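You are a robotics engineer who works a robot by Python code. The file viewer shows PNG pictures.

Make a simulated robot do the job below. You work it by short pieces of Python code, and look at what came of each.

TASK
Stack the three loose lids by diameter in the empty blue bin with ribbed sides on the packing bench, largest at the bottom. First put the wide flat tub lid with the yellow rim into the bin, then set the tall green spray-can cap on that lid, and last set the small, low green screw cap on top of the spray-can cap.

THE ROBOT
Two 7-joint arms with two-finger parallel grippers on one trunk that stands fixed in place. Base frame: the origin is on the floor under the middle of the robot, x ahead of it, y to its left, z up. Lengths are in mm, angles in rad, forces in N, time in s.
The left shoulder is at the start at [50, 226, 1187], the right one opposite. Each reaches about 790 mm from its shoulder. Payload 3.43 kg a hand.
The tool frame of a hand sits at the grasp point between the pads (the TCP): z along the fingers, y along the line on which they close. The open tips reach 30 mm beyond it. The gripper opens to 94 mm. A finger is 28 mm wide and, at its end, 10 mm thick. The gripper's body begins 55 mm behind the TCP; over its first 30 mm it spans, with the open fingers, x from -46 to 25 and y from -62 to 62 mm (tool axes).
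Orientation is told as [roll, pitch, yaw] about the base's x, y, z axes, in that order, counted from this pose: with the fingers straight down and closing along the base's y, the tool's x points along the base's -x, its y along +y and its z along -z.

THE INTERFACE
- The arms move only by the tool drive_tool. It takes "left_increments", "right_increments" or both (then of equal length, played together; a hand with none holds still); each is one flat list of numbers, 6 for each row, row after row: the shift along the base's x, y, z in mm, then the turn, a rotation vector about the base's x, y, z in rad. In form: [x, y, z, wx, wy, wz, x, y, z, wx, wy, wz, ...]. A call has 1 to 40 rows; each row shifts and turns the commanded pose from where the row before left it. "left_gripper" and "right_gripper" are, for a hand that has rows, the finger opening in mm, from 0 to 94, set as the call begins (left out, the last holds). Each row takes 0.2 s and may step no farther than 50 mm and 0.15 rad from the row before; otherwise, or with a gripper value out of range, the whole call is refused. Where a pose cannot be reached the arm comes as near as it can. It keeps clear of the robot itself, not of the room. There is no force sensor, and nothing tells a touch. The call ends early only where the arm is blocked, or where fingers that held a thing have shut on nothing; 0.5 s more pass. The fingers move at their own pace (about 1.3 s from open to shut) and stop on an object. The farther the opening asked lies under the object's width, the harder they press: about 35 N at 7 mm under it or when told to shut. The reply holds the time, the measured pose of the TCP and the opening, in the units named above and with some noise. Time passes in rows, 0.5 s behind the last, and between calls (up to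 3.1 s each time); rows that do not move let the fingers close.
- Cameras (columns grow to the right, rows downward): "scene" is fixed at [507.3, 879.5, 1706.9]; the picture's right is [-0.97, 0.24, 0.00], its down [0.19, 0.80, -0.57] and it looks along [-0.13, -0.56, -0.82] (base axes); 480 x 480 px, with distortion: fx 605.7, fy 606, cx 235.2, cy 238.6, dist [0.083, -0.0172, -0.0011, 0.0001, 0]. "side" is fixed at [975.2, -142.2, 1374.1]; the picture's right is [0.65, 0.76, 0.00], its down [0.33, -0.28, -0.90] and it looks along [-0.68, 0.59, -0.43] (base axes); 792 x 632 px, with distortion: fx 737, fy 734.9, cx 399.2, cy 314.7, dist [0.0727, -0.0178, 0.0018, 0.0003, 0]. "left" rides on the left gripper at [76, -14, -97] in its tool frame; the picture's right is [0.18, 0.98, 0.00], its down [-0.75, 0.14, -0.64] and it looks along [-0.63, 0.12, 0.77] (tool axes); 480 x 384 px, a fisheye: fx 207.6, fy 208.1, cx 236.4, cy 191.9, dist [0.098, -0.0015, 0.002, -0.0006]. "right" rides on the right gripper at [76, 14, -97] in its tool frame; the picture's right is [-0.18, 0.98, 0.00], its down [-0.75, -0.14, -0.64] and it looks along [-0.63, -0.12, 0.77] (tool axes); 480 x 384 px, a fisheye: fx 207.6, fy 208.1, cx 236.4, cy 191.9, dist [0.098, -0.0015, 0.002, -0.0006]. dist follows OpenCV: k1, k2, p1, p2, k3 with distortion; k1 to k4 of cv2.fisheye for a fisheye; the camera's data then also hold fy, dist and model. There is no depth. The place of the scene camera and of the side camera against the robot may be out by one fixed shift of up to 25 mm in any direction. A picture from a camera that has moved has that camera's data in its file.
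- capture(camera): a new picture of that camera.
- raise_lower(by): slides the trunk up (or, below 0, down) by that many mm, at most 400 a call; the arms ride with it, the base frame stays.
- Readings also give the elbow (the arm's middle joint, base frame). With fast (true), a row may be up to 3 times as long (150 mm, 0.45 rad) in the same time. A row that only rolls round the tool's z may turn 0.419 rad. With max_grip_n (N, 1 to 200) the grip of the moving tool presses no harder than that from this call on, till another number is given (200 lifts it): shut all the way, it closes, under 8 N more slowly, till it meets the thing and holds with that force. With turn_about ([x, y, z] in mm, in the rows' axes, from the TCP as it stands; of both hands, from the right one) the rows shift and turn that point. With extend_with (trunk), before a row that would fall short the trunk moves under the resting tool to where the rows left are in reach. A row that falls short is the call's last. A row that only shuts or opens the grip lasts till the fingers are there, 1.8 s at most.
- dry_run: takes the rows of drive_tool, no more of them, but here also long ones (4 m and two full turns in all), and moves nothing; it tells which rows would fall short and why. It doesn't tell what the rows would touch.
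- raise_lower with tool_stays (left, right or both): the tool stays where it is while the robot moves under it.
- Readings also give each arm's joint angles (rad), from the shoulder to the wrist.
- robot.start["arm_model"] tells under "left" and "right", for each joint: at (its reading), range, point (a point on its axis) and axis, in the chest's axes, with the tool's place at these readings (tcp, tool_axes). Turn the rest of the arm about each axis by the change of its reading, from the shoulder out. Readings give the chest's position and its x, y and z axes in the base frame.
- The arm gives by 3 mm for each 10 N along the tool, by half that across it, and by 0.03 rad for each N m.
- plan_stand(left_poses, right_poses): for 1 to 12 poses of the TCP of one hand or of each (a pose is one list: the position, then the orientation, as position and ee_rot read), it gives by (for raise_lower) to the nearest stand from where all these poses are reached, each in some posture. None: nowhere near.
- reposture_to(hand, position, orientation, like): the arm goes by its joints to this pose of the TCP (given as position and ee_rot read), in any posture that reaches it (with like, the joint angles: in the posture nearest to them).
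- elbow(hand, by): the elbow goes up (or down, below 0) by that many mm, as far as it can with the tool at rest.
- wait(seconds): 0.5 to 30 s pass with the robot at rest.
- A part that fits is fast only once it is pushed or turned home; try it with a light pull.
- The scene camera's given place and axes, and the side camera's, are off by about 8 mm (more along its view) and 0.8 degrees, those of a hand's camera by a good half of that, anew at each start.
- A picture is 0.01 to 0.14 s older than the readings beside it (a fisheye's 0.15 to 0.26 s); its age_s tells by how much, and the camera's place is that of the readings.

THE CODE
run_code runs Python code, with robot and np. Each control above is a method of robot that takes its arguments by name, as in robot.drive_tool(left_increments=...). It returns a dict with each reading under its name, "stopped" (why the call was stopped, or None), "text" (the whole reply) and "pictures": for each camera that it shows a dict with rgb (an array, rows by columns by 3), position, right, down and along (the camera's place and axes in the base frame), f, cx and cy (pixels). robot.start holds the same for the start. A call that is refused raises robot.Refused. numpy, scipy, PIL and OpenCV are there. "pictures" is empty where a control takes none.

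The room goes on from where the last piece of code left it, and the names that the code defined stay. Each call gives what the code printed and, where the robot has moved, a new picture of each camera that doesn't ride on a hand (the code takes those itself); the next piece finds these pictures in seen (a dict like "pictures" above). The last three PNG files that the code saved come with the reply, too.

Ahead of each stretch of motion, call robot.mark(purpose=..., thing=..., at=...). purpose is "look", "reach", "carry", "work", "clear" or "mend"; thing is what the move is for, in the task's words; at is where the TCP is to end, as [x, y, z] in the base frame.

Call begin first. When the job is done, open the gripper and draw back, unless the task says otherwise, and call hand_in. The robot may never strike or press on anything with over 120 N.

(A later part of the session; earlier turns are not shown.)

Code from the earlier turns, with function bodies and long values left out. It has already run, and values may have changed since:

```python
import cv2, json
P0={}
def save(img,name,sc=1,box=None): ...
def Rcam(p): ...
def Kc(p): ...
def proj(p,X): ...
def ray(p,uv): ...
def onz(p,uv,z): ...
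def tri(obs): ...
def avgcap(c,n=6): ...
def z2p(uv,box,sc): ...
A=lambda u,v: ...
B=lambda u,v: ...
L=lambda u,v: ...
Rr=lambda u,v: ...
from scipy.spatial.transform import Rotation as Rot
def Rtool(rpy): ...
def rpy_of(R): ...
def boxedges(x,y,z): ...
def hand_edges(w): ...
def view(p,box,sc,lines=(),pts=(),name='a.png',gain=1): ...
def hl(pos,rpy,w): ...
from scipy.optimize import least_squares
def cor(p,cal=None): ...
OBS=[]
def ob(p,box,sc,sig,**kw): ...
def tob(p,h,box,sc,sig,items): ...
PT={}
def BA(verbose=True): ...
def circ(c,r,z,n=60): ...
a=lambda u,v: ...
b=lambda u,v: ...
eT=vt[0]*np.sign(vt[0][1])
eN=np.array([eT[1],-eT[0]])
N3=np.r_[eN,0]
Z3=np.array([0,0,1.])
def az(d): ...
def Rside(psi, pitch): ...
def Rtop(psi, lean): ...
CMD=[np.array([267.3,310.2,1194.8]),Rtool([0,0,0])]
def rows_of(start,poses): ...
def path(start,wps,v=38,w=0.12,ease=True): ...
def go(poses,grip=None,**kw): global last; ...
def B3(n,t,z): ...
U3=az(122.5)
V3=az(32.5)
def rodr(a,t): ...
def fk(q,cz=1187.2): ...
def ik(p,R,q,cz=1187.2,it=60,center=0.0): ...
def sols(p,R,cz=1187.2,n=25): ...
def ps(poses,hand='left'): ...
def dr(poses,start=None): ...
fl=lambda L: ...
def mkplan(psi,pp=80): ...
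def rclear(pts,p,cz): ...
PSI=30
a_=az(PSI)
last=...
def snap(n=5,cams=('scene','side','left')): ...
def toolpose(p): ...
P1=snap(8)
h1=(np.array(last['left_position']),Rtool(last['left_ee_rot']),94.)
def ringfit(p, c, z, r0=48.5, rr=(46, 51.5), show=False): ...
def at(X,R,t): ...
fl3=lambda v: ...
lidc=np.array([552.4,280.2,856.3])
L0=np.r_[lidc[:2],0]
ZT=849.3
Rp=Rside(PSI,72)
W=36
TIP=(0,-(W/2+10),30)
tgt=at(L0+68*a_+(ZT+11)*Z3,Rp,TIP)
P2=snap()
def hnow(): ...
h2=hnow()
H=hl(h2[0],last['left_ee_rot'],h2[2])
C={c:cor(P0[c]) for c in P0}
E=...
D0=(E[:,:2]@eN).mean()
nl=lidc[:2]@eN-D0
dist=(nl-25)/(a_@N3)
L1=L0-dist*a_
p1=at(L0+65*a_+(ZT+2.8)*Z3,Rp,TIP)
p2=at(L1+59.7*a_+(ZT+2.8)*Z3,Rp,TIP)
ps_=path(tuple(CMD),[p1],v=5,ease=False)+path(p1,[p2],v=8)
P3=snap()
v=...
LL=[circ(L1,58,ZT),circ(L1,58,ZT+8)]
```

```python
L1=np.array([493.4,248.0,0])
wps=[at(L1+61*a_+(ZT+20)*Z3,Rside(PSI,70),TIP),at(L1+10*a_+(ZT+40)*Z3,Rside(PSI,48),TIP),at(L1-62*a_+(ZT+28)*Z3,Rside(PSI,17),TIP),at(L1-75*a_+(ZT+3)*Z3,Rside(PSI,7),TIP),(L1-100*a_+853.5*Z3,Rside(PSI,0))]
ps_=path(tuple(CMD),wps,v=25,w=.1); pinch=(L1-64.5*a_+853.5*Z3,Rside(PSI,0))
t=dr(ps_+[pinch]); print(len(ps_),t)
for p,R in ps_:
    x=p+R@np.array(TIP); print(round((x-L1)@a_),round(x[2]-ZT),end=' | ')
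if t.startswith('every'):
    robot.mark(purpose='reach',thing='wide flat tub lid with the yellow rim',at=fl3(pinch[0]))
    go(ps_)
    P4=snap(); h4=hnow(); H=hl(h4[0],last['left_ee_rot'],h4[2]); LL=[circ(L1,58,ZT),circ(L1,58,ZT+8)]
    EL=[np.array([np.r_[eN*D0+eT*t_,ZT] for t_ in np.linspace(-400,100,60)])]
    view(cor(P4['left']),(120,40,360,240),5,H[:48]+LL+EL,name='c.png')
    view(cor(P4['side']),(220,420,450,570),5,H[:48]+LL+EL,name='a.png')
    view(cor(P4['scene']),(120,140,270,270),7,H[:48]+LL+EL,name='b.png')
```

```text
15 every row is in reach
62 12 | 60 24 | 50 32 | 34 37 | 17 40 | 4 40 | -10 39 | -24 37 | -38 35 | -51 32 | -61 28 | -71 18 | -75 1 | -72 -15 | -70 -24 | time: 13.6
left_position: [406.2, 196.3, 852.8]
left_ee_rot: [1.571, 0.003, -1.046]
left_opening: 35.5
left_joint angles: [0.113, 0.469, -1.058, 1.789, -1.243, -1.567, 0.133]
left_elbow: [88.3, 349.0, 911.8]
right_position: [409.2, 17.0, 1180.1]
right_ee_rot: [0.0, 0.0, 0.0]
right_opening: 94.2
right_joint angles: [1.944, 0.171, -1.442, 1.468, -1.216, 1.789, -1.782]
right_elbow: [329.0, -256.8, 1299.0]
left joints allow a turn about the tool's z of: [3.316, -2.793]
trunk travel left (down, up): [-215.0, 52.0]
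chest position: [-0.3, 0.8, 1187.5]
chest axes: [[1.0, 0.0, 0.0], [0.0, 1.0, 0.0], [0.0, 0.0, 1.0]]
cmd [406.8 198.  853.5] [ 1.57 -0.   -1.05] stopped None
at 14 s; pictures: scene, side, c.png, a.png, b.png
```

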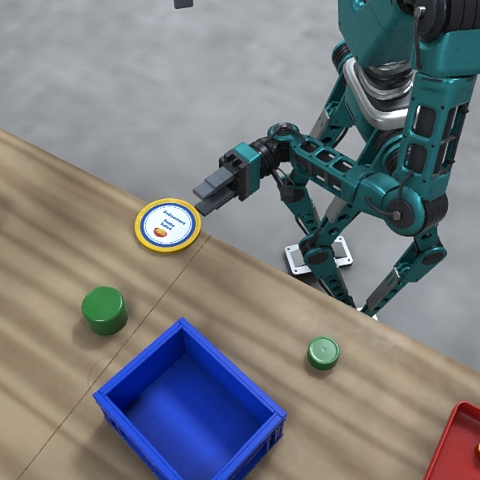

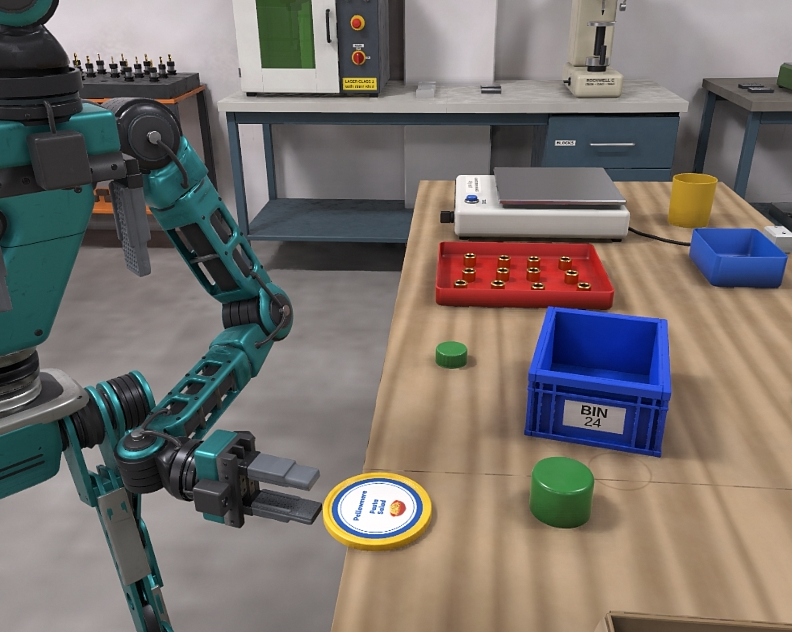

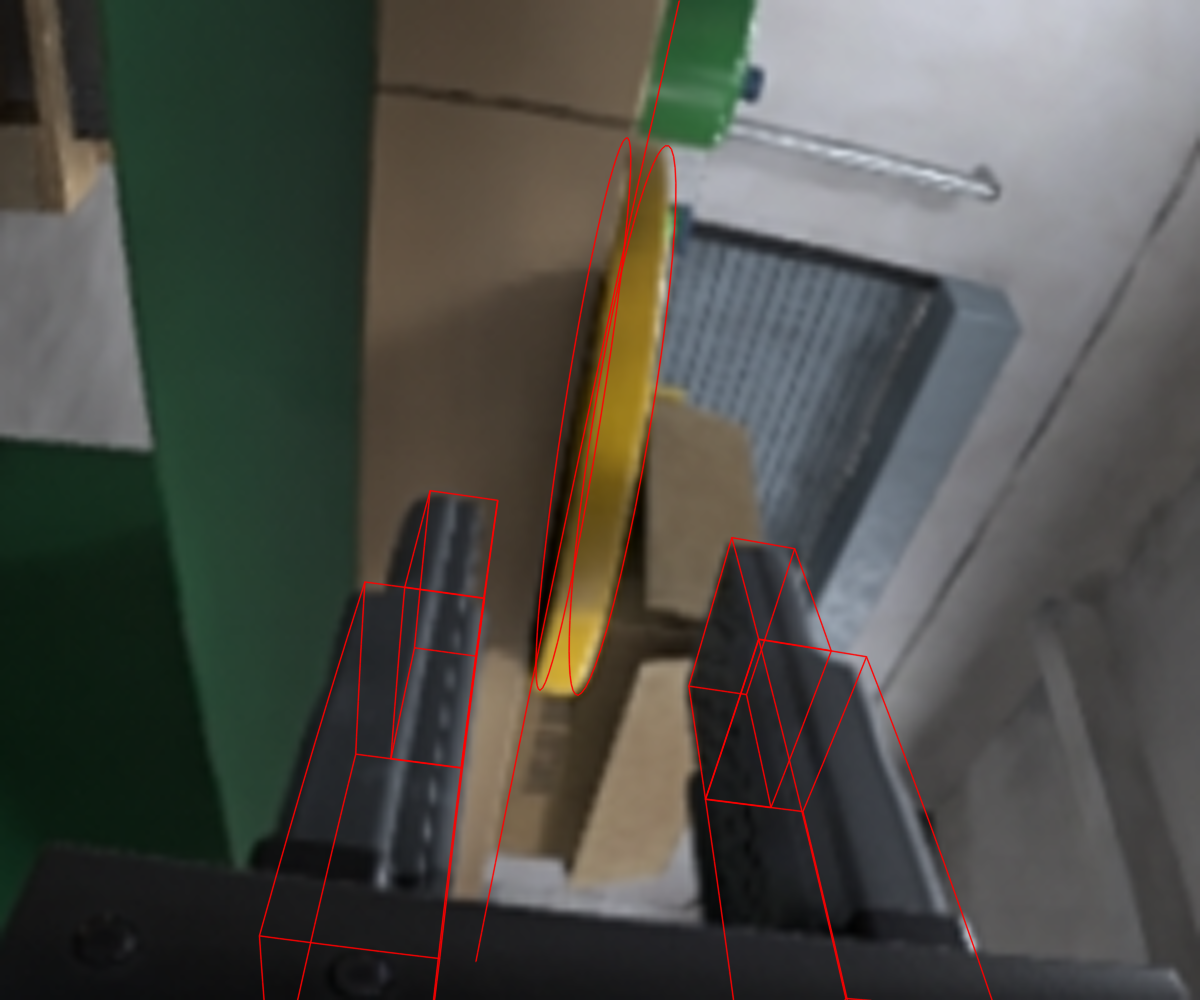

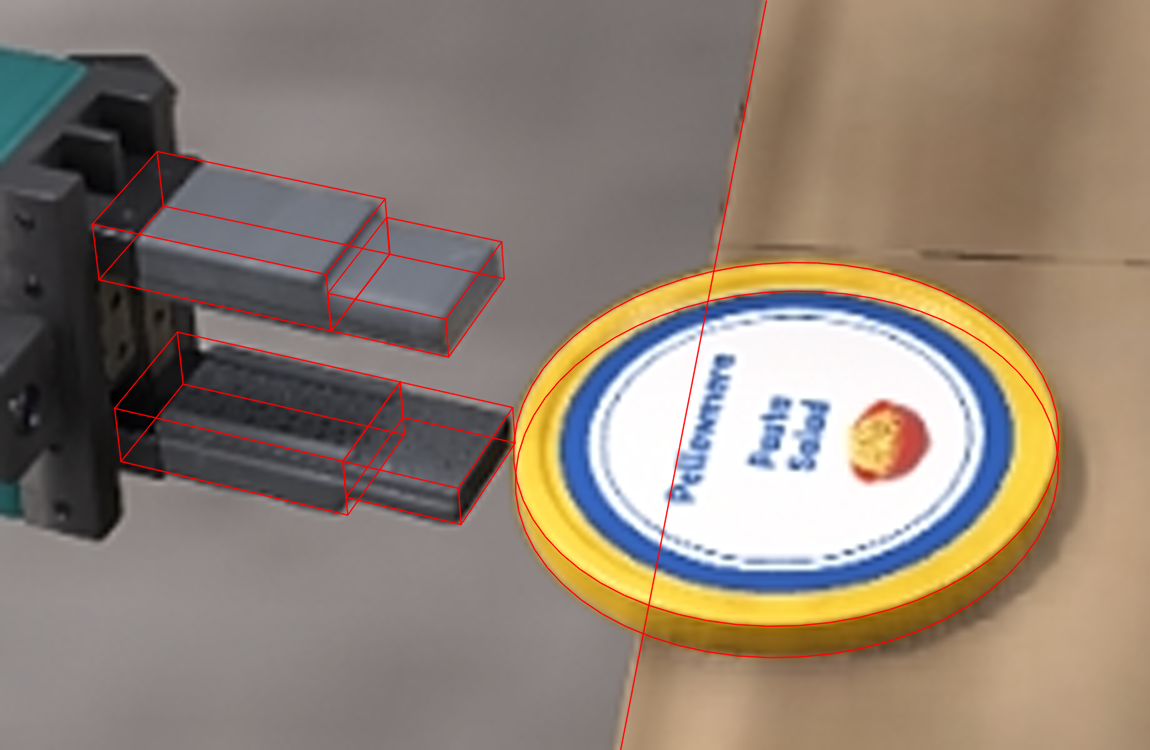

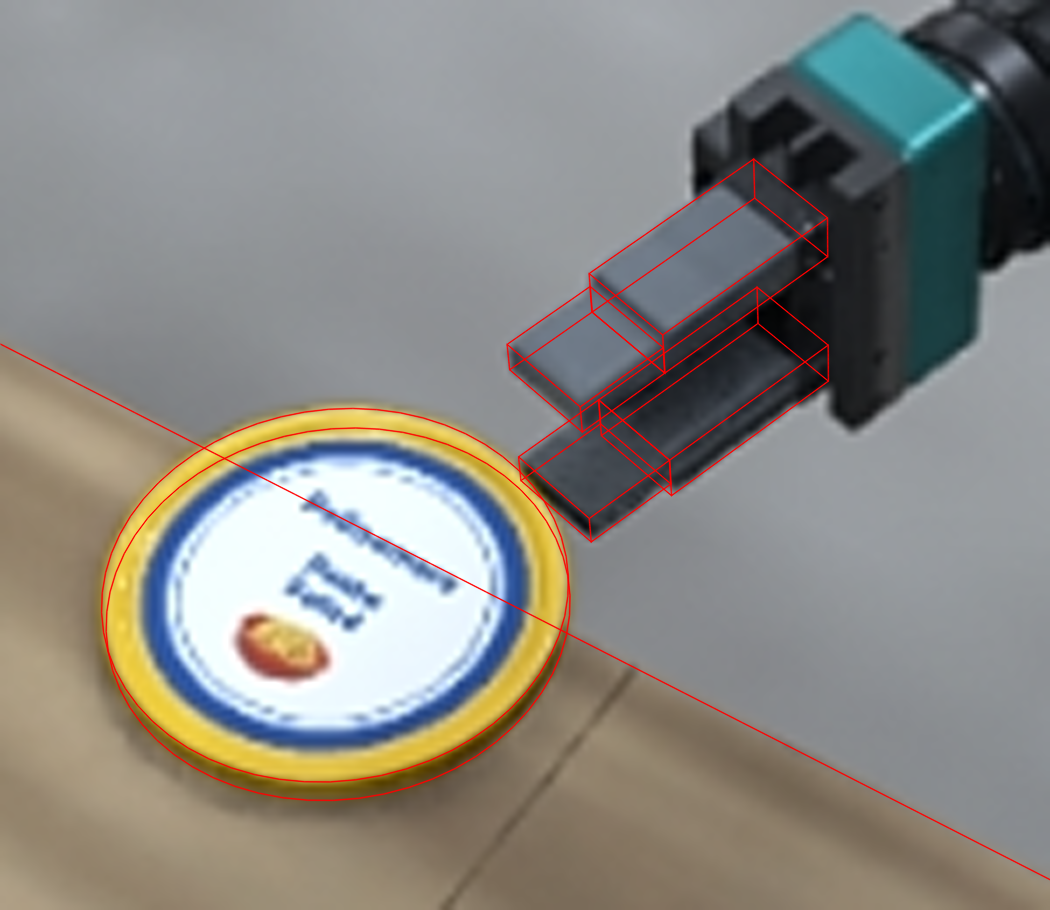

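```python
ZT=848.9
pinch=(L1-64.5*a_+854.0*Z3,Rside(PSI,0))
go(path(tuple(CMD),[pinch],v=12))
go([tuple(CMD)],0,max_grip_n=20)
if 3<last['left_opening']<11:
    up=(pinch[0]+70*Z3+12*az(90),Rside(PSI+3,0))
    robot.mark(purpose='carry',thing='wide flat tub lid with the yellow rim',at=[516,592,948])
    go(path(tuple(CMD),[(pinch[0]+20*Z3,pinch[1]),up],v=25))
P5=snap(); h5=hnow()
def lidlines(h,c=(0,0,64.5)):
    t=np.linspace(0,2*np.pi,60)
    return [h[0]+np.c_[c[0]+58*np.cos(t),np.full(60,c[1]+y),c[2]+58*np.sin(t)]@h[1].T for y in(-4,4)]
LL=lidlines(h5)
view(cor(P5['left']),(120,20,360,240),4,LL,name='c.png')
view(cor(P5['side']),(220,370,470,550),4,LL,name='a.png')
view(cor(P5['scene']),(110,140,270,270),6,LL,name='b.png')
```

```text
time: 14.9
left_position: [437.3, 216.4, 854.2]
left_ee_rot: [1.571, 0.005, -1.047]
left_opening: 35.5
left_joint angles: [0.161, 0.492, -1.009, 1.749, -1.182, -1.499, 0.147]
left_elbow: [106.1, 354.4, 916.4]
right_position: [409.2, 17.0, 1180.0]
right_ee_rot: [0.0, 0.0, 0.0]
right_opening: 94.2
right_joint angles: [1.944, 0.171, -1.442, 1.468, -1.216, 1.789, -1.782]
right_elbow: [329.0, -256.8, 1299.0]
left joints allow a turn about the tool's z of: [3.491, -2.793]
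trunk travel left (down, up): [-215.0, 52.0]
chest position: [-0.3, 0.8, 1187.5]
chest axes: [[1.0, 0.0, -0.0001], [0.0, 1.0, 0.0], [0.0001, 0.0, 1.0]]
cmd [437.54 215.75 854.  ] [ 1.57  0.   -1.05] stopped None
time: 17.2
left_position: [437.6, 214.9, 853.2]
left_ee_rot: [1.581, 0.003, -1.047]
left_opening: 8.6
left_joint angles: [0.161, 0.489, -1.011, 1.742, -1.192, -1.501, 0.154]
left_elbow: [102.4, 355.0, 915.6]
right_position: [409.0, 16.9, 1180.0]
right_ee_rot: [0.0, 0.0, 0.0]
right_opening: 94.2
right_joint angles: [1.944, 0.171, -1.442, 1.468, -1.216, 1.789, -1.782]
right_elbow: [329.0, -256.8, 1299.0]
left joints allow a turn about the tool's z of: [3.491, -2.793]
trunk travel left (down, up): [-215.0, 52.0]
chest position: [-0.4, 0.7, 1187.5]
chest axes: [[1.0, 0.0, 0.0001], [0.0, 1.0, 0.0001], [-0.0001, -0.0001, 1.0]]
cmd [437.54 215.75 854.  ] [ 1.57  0.   -1.05] stopped None
time: 18.6
left_position: [437.0, 227.7, 925.4]
left_ee_rot: [1.574, -0.004, -0.996]
left_opening: 8.5
left_joint angles: [0.19, 0.543, -0.948, 1.974, -1.107, -1.58, -0.051]
left_elbow: [110.9, 368.3, 926.9]
right_position: [409.2, 17.0, 1180.1]
right_ee_rot: [0.0, 0.0, 0.0]
right_opening: 94.2
right_joint angles: [1.946, 0.171, -1.442, 1.466, -1.216, 1.791, -1.782]
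right_elbow: [329.0, -256.8, 1299.0]
left joints allow a turn about the tool's z of: [3.316, -3.142]
trunk travel left (down, up): [-215.0, 52.0]
chest position: [-0.3, 0.9, 1187.1]
chest axes: [[1.0, 0.0, 0.0], [0.0, 1.0, -0.0001], [0.0, 0.0001, 1.0]]
cmd [437.54 227.75 924.  ] [ 1.57  0.   -0.99] stopped None
at 19 s; pictures: scene, side, c.png, a.png, b.png
```

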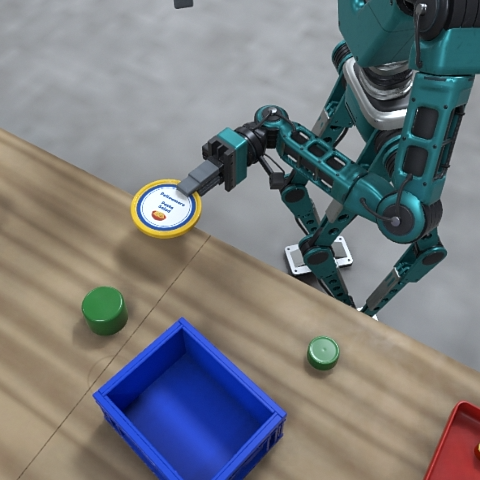

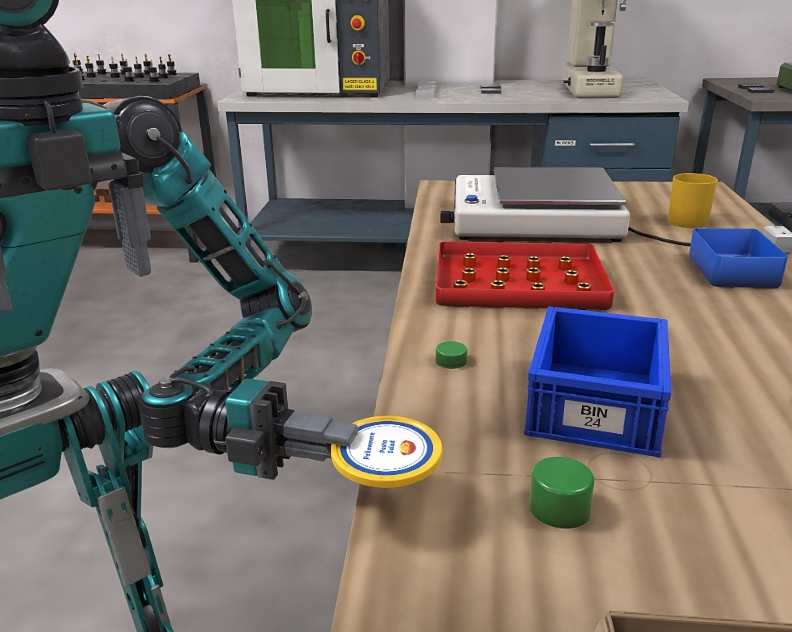

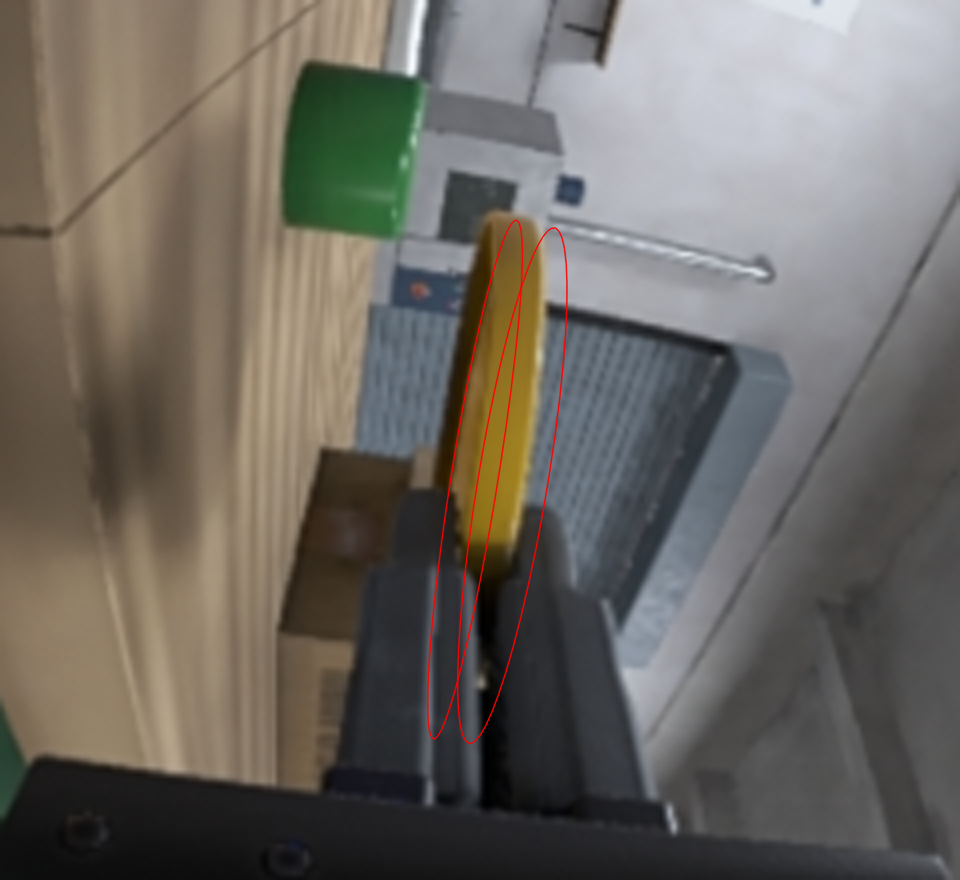

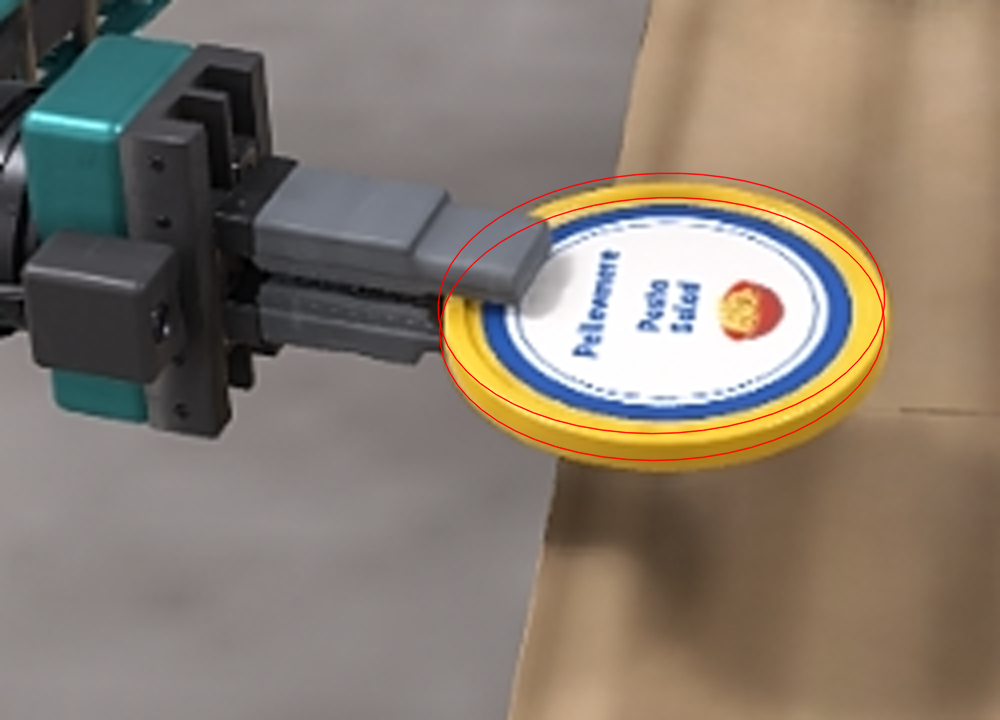

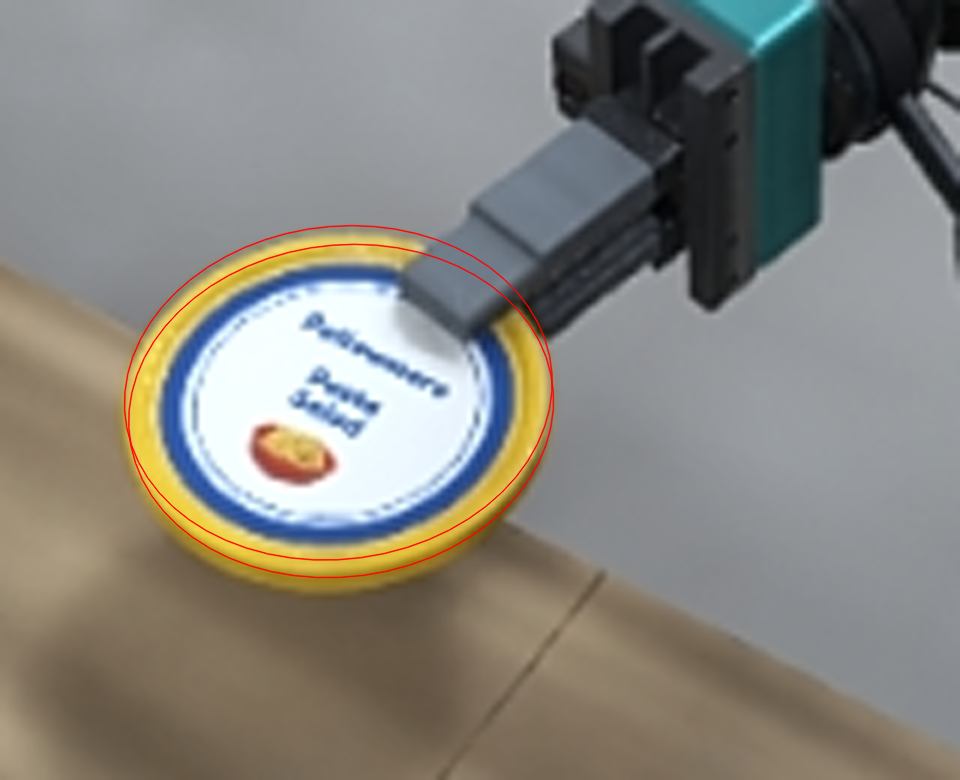

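```python
def ringpts(p,c,Rl,r0=48.5,win=6):
    img=p['rgb'].astype(np.float32); out=[]
    for t in np.linspace(0,2*np.pi,72,endpoint=False):
        r=np.linspace(r0-win,r0+win,49); X=c+np.outer(r*np.cos(t),Rl[:,0])+np.outer(r*np.sin(t),Rl[:,2]); uv=proj(p,X).astype(np.float32)
        v=cv2.remap(img,uv[None,:,0],uv[None,:,1],cv2.INTER_LINEAR)[0]; g=v[:,0]-v[:,2]
        i0=g.argmin(); i1=i0+g[i0:].argmax()
        if g[i0]>-25 or g[i1]<60: continue
        h=(g[i0]+g[i1])/2; k=i0+np.argmax(g[i0:]>h); f=(h-g[k-1])/(g[k]-g[k-1]); out.append(uv[k-1]*(1-f)+uv[k]*f)
    return np.array(out)
def lidfit(pics,c,Rl):
    c=np.array(c,float)
    for it in range(3):
        D=[(p,ringpts(p,c,Rl)) for p in pics]; D=[(p,ray(p,uv)) for p,uv in D if len(uv)>5]
        def res(v):
            n=Rot.from_rotvec(v[3]*Rl[:,0]+v[4]*Rl[:,2]).apply(Rl[:,1]); r=[]
            for p,d in D:
                X=p['position']+d*(((v[:3]-p['position'])@n)/(d@n))[:,None]; r+=list(np.linalg.norm(X-v[:3],axis=1)-48.5)
            return r
        so=least_squares(res,np.r_[c,0,0],loss='soft_l1',f_scale=.5); v=so.x; c=v[:3]; Rl=Rot.from_rotvec(v[3]*Rl[:,0]+v[4]*Rl[:,2]).as_matrix()@Rl
    return c,Rl,[len(d) for p,d in D],np.std(so.fun)
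c,Rl,n_,sd=lidfit([cor(P5['scene']),cor(P5['side'])],h5[0]+h5[1]@[0,0,65],h5[1])
print('label centre in tool',h5[1].T@(c-h5[0]),'normal',h5[1].T@Rl[:,1],n_,sd)
ZR=937.7
print('inner',onz(C['scene'],[a(451,512),a(147,783),a(815,850)],ZR),onz(C['side'],[b(682,316),b(1153,380),b(744,86),b(1151,129)],ZR))
BC=np.r_[np.mean([PT[k][:2] for k in('c1','c2','c3','c4')],0),0]; print(BC)
def boxpts(x,y,z,st=4):
    return np.vstack([np.linspace(p,q,max(2,int(np.linalg.norm(p-q)/st)+1)) for p,q in boxedges(x,y,z)])
def handpts(w):
    P=[]
    for sg in(1,-1): P+=[boxpts((-14,14),(sg*w/2,sg*(w/2+10)),(2,30),2),boxpts((-14,14),(sg*w/2,sg*(w/2+15)),(-68,2),2)]
    P+=[boxpts((-25,25),(-50,50),(-100,-55),2),boxpts((-46,-25),(-18,18),(-95,-58)),boxpts((60,105),(-38,8),(-130,-82)),boxpts((-38,38),(-38,38),(-200,-100))]
    return np.vstack(P)
def binclear(X):
    Y=np.c_[(X-BC)@U3,(X-BC)@V3,X[:,2]]; out=[]
    for lo,hi in [((-99,-80,800),(-86,80,ZR)),((86,-80,800),(99,80,ZR)),((-99,-80,800),(99,-67.2,ZR)),((-99,67.2,800),(99,80,ZR))]:
        out.append(np.linalg.norm(Y-np.clip(Y,lo,hi),axis=1).min())
    return np.round(out).astype(int)
ZF=854.5
PB=108; b_=az(PB); LC=BC+15*U3-2*V3
def relpose(th,ph,d,w,foot=None):
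    foot=LC+58*b_+ZF*Z3 if foot is None else foot
    Q=foot+116*(-np.cos(np.radians(th))*b_+np.sin(np.radians(th))*Z3)
    return at(Q,Rside(PB,ph),(0,-w/2,30-d))
def lidat(th):
    Rl=Rside(PB,th); foot=LC+58*b_+ZF*Z3; t=np.linspace(0,2*np.pi,60)
    return np.vstack([foot+np.c_[58*np.cos(t),np.full(60,y),-58+58*np.sin(t)]@Rl.T for y in(0,8)])
for th,ph,d,w in [(52,48,23,8),(48,44,23,8),(45,41,23,8),(42,48,23,30),(36,54,22,55),(30,58,20,70),(24,62,18,70),(18,66,15,70),(12,70,10,70),(7,73,3,70),(5,74,0,70)]:
    p,R=relpose(th,ph,d,w); X=p+handpts(w)@R.T; wr=p-190*R[:,2]
    print(th,ph,p.round(),'hand',binclear(X),'low',round(X[:,2].min()-ZF),'lid',binclear(lidat(th)),'wrist',round(np.linalg.norm(wr-[50,226,1187])))
```

```text
label centre in tool [ 0.52  0.04 65.88] normal [0.01 1.   0.02] [65, 63] 0.19868309790272348
inner [[504.71 493.92 937.7 ]
 [618.16 567.38 937.7 ]
 [411.71 638.91 937.7 ]] [[504.99 494.64 937.7 ]
 [617.59 566.48 937.7 ]
 [413.11 639.23 937.7 ]
 [525.5  713.31 937.7 ]]
[515.92 603.07   0.  ]
52 48 [511. 600. 954.] hand [25 53 30 52] low 68 lid [85  6 14  5] wrist 568
48 44 [513. 594. 948.] hand [13 58 21 53] low 63 lid [79  6 13  6] wrist 568
45 41 [514. 589. 944.] hand [ 5 63 16 54] low 59 lid [75  7 12  6] wrist 569
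42 48 [513. 594. 947.] hand [17 51 24 52] low 54 lid [71  7 12  7] wrist 568
36 54 [512. 597. 945.] hand [24 39 29 49] low 45 lid [64  8 11  8] wrist 569
30 58 [512. 597. 940.] hand [21 33 29 47] low 36 lid [58  9 10  9] wrist 571
24 62 [513. 593. 929.] hand [14 37 24 48] low 27 lid [53 10  9  9] wrist 573
18 66 [514. 589. 918.] hand [10 41 20 49] low 18 lid [48 11  8 10] wrist 576
12 70 [515. 587. 909.] hand [ 7 45 18 45] low 11 lid [45 11  8 11] wrist 579
7 73 [516. 585. 905.] hand [ 5 48 18 43] low 8 lid [44 12  7 11] wrist 581
5 74 [516. 584. 903.] hand [ 5 49 18 42] low 7 lid [43 12  7 11] wrist 581
at 19 s; pictures: none, as the robot has not moved
```

```python
LC=BC+14*U3-3*V3
pin,Rin=relpose(50,47,22,8)
hov=(pin+62*Z3-10*b_,Rin)
wps=[(np.array([462,320,985.]),Rside(54,10)),(np.array([497,460,1030.]),Rside(86,28)),(hov[0]+22*Z3-30*b_,Rside(104,42)),hov]
ps_=path(tuple(CMD),wps,v=34,w=.11)
for p,R in ps_:
    X=np.vstack(lidlines((p,R),(0,-4,66))); print(p.round(),'lid',binclear(X).min(),round(X[:,2].min()),'hand',binclear(p+handpts(8)@R.T).min())
t=dr(ps_+[(pin,Rin),relpose(24,62,18,70),relpose(5,74,0,70)]); print(t)
if t.startswith('every'):
    robot.mark(purpose='carry',thing='wide flat tub lid with the yellow rim',at=fl3(pin))
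    go(ps_)
    def binlines(zf=None):
        f=lambda u,v,z:BC+u*U3+v*V3+z*Z3
        return [(f(*p),f(*q)) for p,q in boxedges((-86,86),(-67.2,67.2),(zf or ZF,ZR))]
    P6=snap(); h6=hnow(); LL=lidlines(h6,(0,-3,66))+binlines()
    view(cor(P6['left']),(60,0,420,260),4,LL,name='c.png',gain=1.4)
    view(cor(P6['side']),(490,180,700,470),4,LL,name='a.png')
    view(cor(P6['scene']),(70,280,310,480),4,LL,name='b.png')
```

```text
[440. 238. 932.] lid 143 922 hand 215
[446. 258. 947.] lid 119 932 hand 194
[452. 283. 964.] lid 90 944 hand 169
[459. 307. 979.] lid 64 952 hand 146
[465. 332. 990.] lid 41 958 hand 124
[ 471.  355. 1000.] lid 27 961 hand 106
[ 477.  379. 1010.] lid 27 965 hand 90
[ 482.  402. 1018.] lid 29 966 hand 78
[ 488.  426. 1024.] lid 31 967 hand 69
[ 494.  450. 1029.] lid 32 966 hand 65
[ 502.  476. 1032.] lid 32 962 hand 67
[ 512.  502. 1034.] lid 32 957 hand 68
[ 520.  529. 1035.] lid 35 953 hand 72
[ 524.  556. 1036.] lid 31 947 hand 79
[ 519.  577. 1023.] lid 18 929 hand 71
[ 515.  586. 1014.] lid 14 918 hand 64
every row is in reach
time: 22.3
left_position: [514.5, 584.7, 1013.9]
left_ee_rot: [0.748, -0.003, 0.315]
left_opening: 8.5
left_joint angles: [1.045, 0.33, 0.332, 0.888, -0.883, -1.73, -0.394]
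left_elbow: [305.1, 328.9, 1060.0]
right_position: [409.2, 16.9, 1180.0]
right_ee_rot: [0.002, 0.0, 0.0]
right_opening: 94.2
right_joint angles: [1.944, 0.171, -1.442, 1.466, -1.216, 1.791, -1.782]
right_elbow: [329.0, -256.8, 1299.0]
left joints allow a turn about the tool's z of: [2.793, -3.491]
trunk travel left (down, up): [-215.0, 52.0]
chest position: [-0.3, 0.8, 1187.3]
chest axes: [[1.0, 0.0, 0.0], [0.0, 1.0, 0.0], [0.0, 0.0, 1.0]]
cmd [ 514.86  585.59 1013.94] [0.75 0.   0.31] stopped None
at 22 s; pictures: scene, side, c.png, a.png, b.png
```

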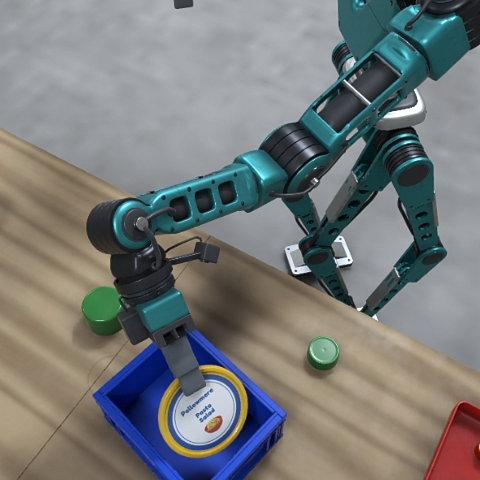

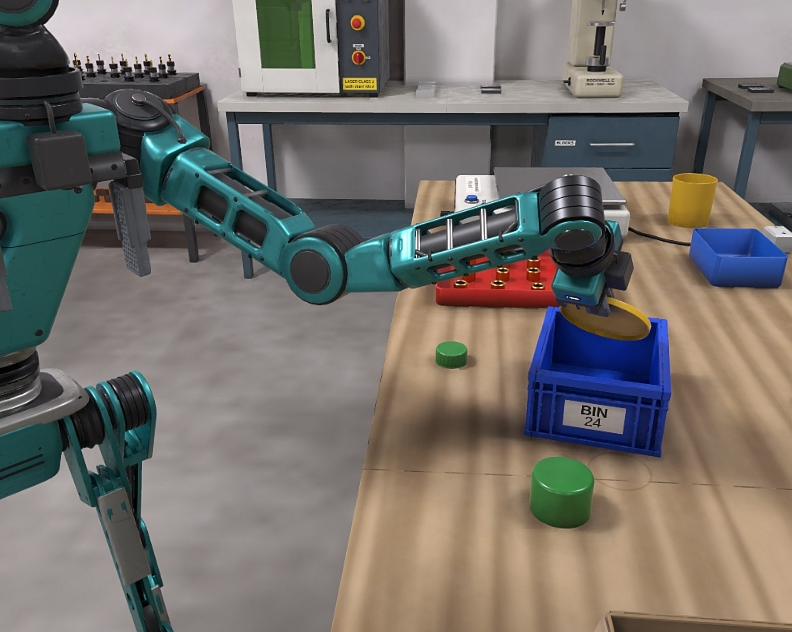

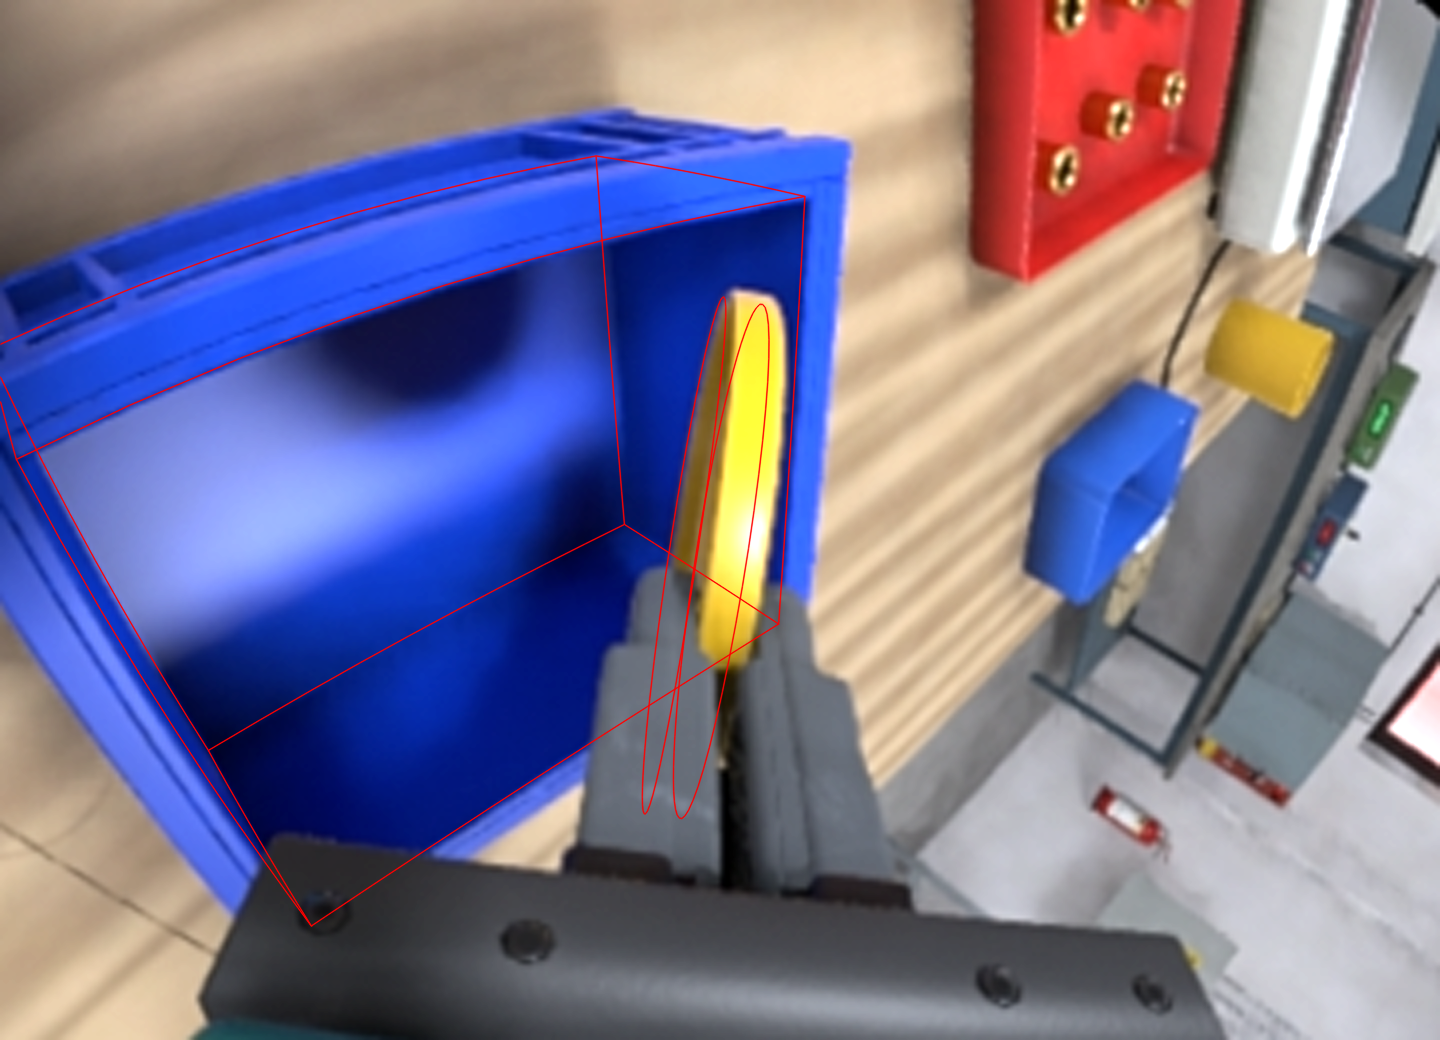

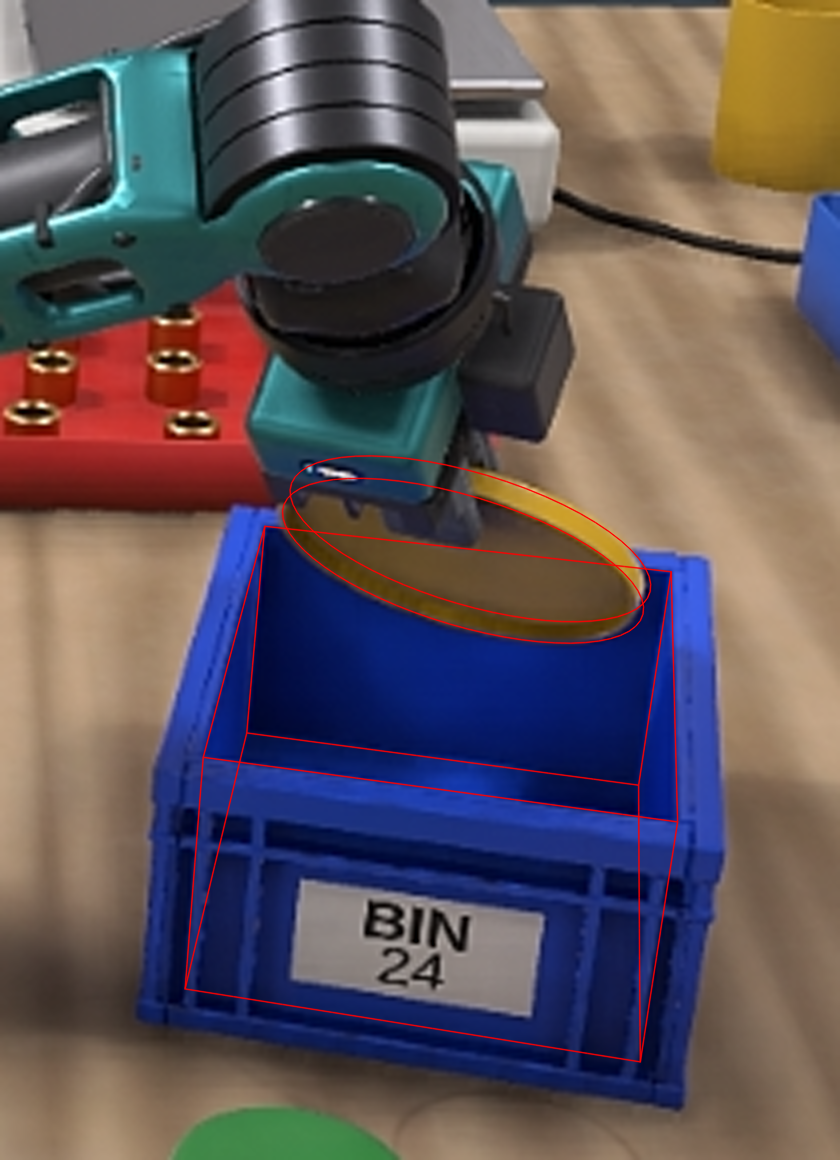

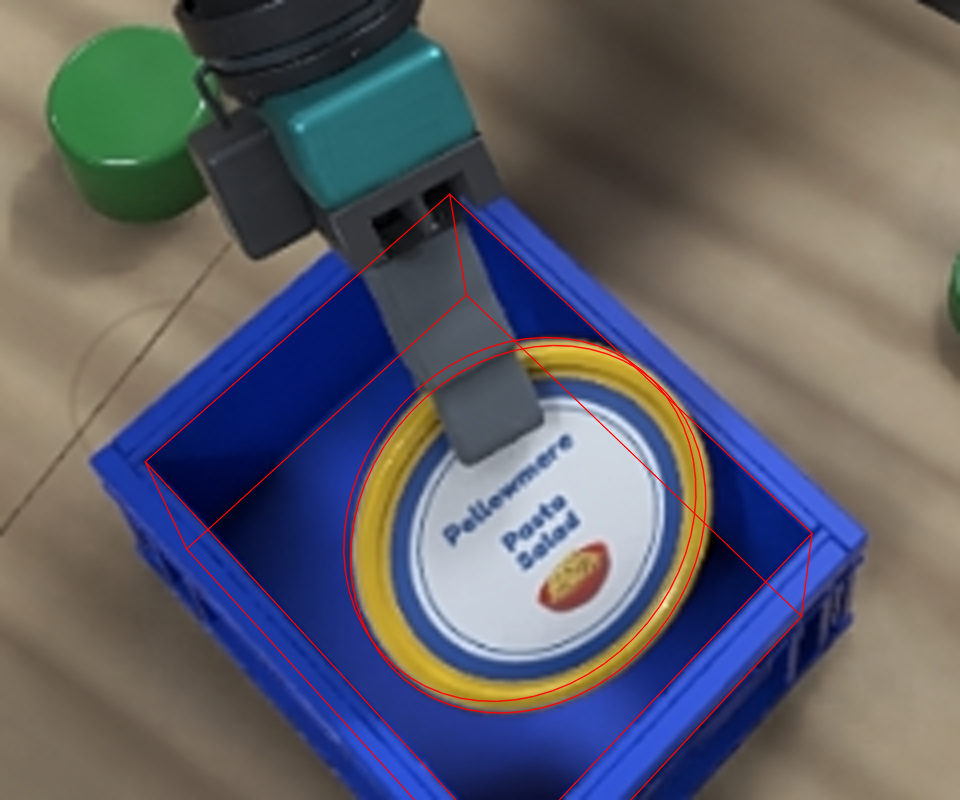

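```python
ZF=854.0; LC=BC+15*U3-2.5*V3; foot=LC+58*b_+ZF*Z3
pin=at(foot+0.5*Z3,Rside(PB,46),(1.2,-7,124))
ps_=path(tuple(CMD),[(pin[0]+18*Z3-1.5*b_,pin[1]),pin],v=12)
for p,R in ps_:
    X=np.vstack(lidlines((p,R),(1.2,-2.5,66))); print(p.round(),'lid',binclear(X),round(X[:,2].min()),'hand',binclear(p+handpts(8)@R.T).min())
go(ps_)
P7=snap(); h7=hnow(); LL=lidlines(h7,(1.2,-1.5,66))+binlines()
view(cor(P7['left']),(60,0,420,260),3,LL,name='c.png',gain=1.4)
view(cor(P7['scene']),(70,280,310,480),4,LL,name='b.png')
WR=66
seq=[(33,46,20),(28,55,20),(22,62,18),(16,67,14),(10,72,8),(6,76,1)]
rel=[relpose(*x,WR) for x in seq]; rel.append(at(foot-120*b_+9*Z3,Rside(PB,79),(0,-WR/2,30)))
for p,R in [pin]+rel:
    X=p+handpts(WR)@R.T; print(p.round(1),binclear(X),binclear(p+handpts(8)@R.T),'low',round(X[:,2].min()-ZF),'wrist',round(np.linalg.norm(p-190*R[:,2]-[50,226,1187])))
print(dr(rel+[(rel[-1][0]+110*Z3-15*V3,Rside(100,76))]))
```

```text
[ 515.  586. 1010.] lid [89 14 17 13] 915 hand 62
[ 515.  587. 1002.] lid [86 12 14 10] 907 hand 57
[515. 589. 992.] lid [82 11 11  8] 897 hand 53
[515. 590. 981.] lid [80 10 11  8] 887 hand 49
[515. 591. 971.] lid [78  8 12  7] 877 hand 38
[514. 592. 961.] lid [77  7 12  7] 867 hand 28
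[514. 592. 953.] lid [77  7 12  7] 859 hand 20
[514. 593. 949.] lid [77  6 12  7] 855 hand 16
time: 24.4
left_position: [514.1, 591.8, 949.8]
left_ee_rot: [0.767, -0.002, 0.312]
left_opening: 8.5
left_joint angles: [0.976, 0.335, 0.347, 0.777, -0.864, -1.604, -0.274]
left_elbow: [298.6, 332.0, 1043.3]
right_position: [409.1, 16.7, 1180.1]
right_ee_rot: [0.002, 0.0, 0.0]
right_opening: 94.2
right_joint angles: [1.944, 0.171, -1.442, 1.468, -1.216, 1.791, -1.782]
right_elbow: [329.0, -256.8, 1299.0]
left joints allow a turn about the tool's z of: [2.967, -3.316]
trunk travel left (down, up): [-215.0, 52.0]
chest position: [-0.4, 0.6, 1187.3]
chest axes: [[1.0, 0.0, 0.0001], [0.0, 1.0, 0.0003], [-0.0001, -0.0003, 1.0]]
cmd [514.03 592.77 948.56] [0.77 0.   0.31] stopped None
[514.  592.8 948.6] [15 44 23 51] [16 60 23 53] low 43 wrist 569
[512.7 593.  947.3] [14 43 22 52] [14 59 22 54] low 42 wrist 568
[512.9 592.4 935.6] [14 39 22 49] [14 62 22 55] low 32 wrist 570
[513.8 589.6 923.5] [11 42 20 50] [11 67 20 51] low 23 wrist 573
[514.8 586.4 913.6] [ 7 46 18 48] [ 7 72 18 48] low 15 wrist 576
[515.5 584.3 905.3] [ 5 50 17 44] [ 5 75 17 44] low 9 wrist 579
[515.8 583.6 902.2] [ 7 51 18 41] [ 7 69 18 41] low 9 wrist 582
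[516.7 580.8 898.7] [ 6 55 18 39] [ 6 66 18 39] low 7 wrist 584
every row is in reach
at 24 s; pictures: scene, side, c.png, b.png
```

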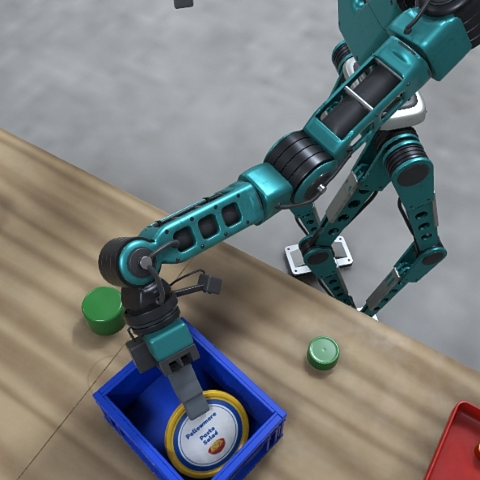

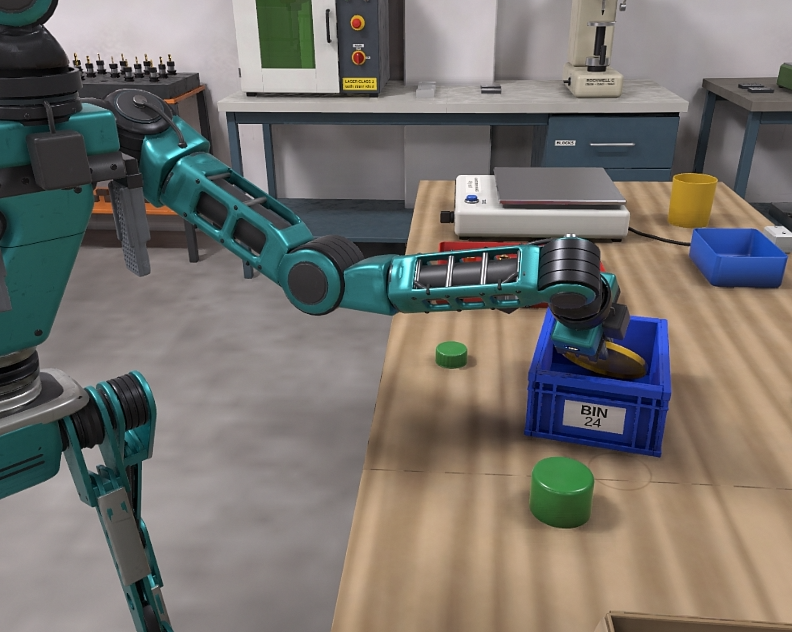

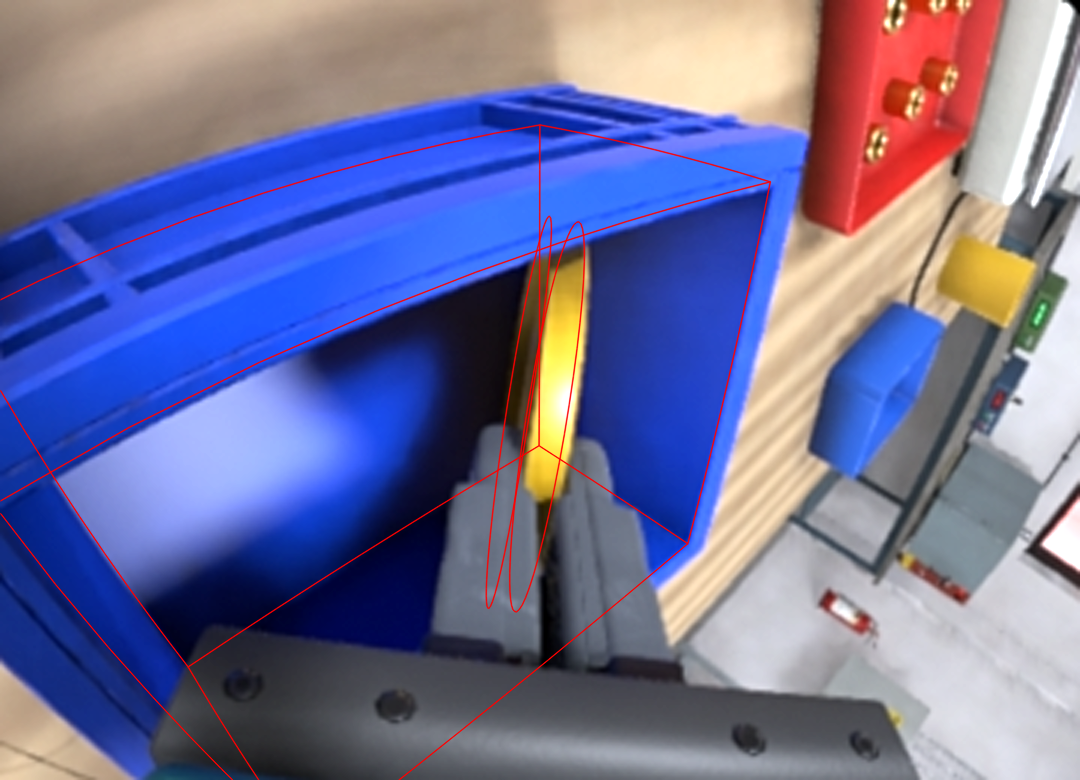

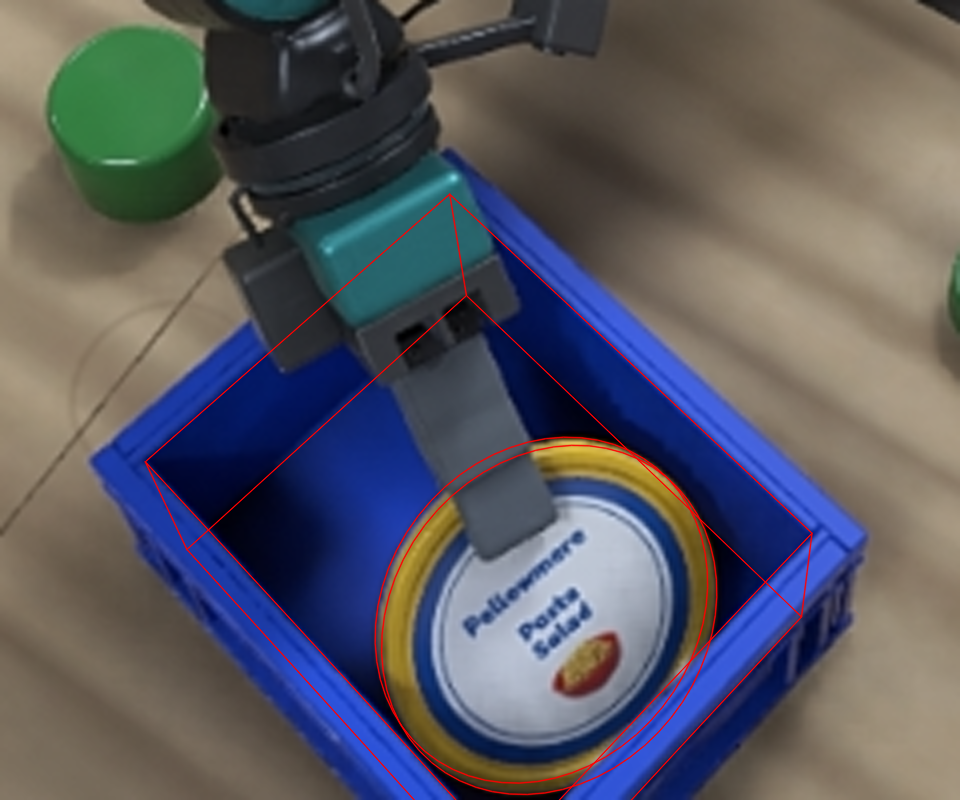

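```python
robot.mark(purpose='carry',thing='wide flat tub lid with the yellow rim',at=fl3(rel[-1][0]))
st=[(pin[0]-1.0*Z3,pin[1]),(pin[0]-1.5*Z3,pin[1]),(pin[0]-2*Z3,pin[1])]
ps_=st+path(st[-1],rel[1:4],v=7,w=.065); print(len(ps_))
go(ps_,WR)
P8=snap(); h8=hnow(); X=lidat(16); LL=[X[:60],X[60:]]+binlines()
view(cor(P8['left']),(60,0,420,260),3,LL,name='c.png',gain=1.4)
view(cor(P8['scene']),(70,280,310,480),4,LL,name='b.png')
```

```text
11
time: 26.9
left_position: [515.6, 585.9, 914.5]
left_ee_rot: [0.404, -0.001, 0.312]
left_opening: 66.5
left_joint angles: [1.03, 0.375, 0.531, 0.695, -0.661, -1.6, -0.358]
left_elbow: [294.8, 343.2, 1057.6]
right_position: [409.2, 17.0, 1180.0]
right_ee_rot: [0.0, 0.0, 0.0]
right_opening: 94.2
right_joint angles: [1.944, 0.171, -1.442, 1.466, -1.216, 1.791, -1.782]
right_elbow: [329.0, -256.8, 1299.0]
left joints allow a turn about the tool's z of: [2.793, -3.491]
trunk travel left (down, up): [-215.0, 52.0]
chest position: [-0.3, 0.8, 1187.3]
chest axes: [[1.0, 0.0, -0.0001], [0.0, 1.0, 0.0], [0.0001, 0.0, 1.0]]
cmd [514.83 586.43 913.6 ] [0.4  0.   0.31] stopped None
at 27 s; pictures: scene, side, c.png, b.png
```

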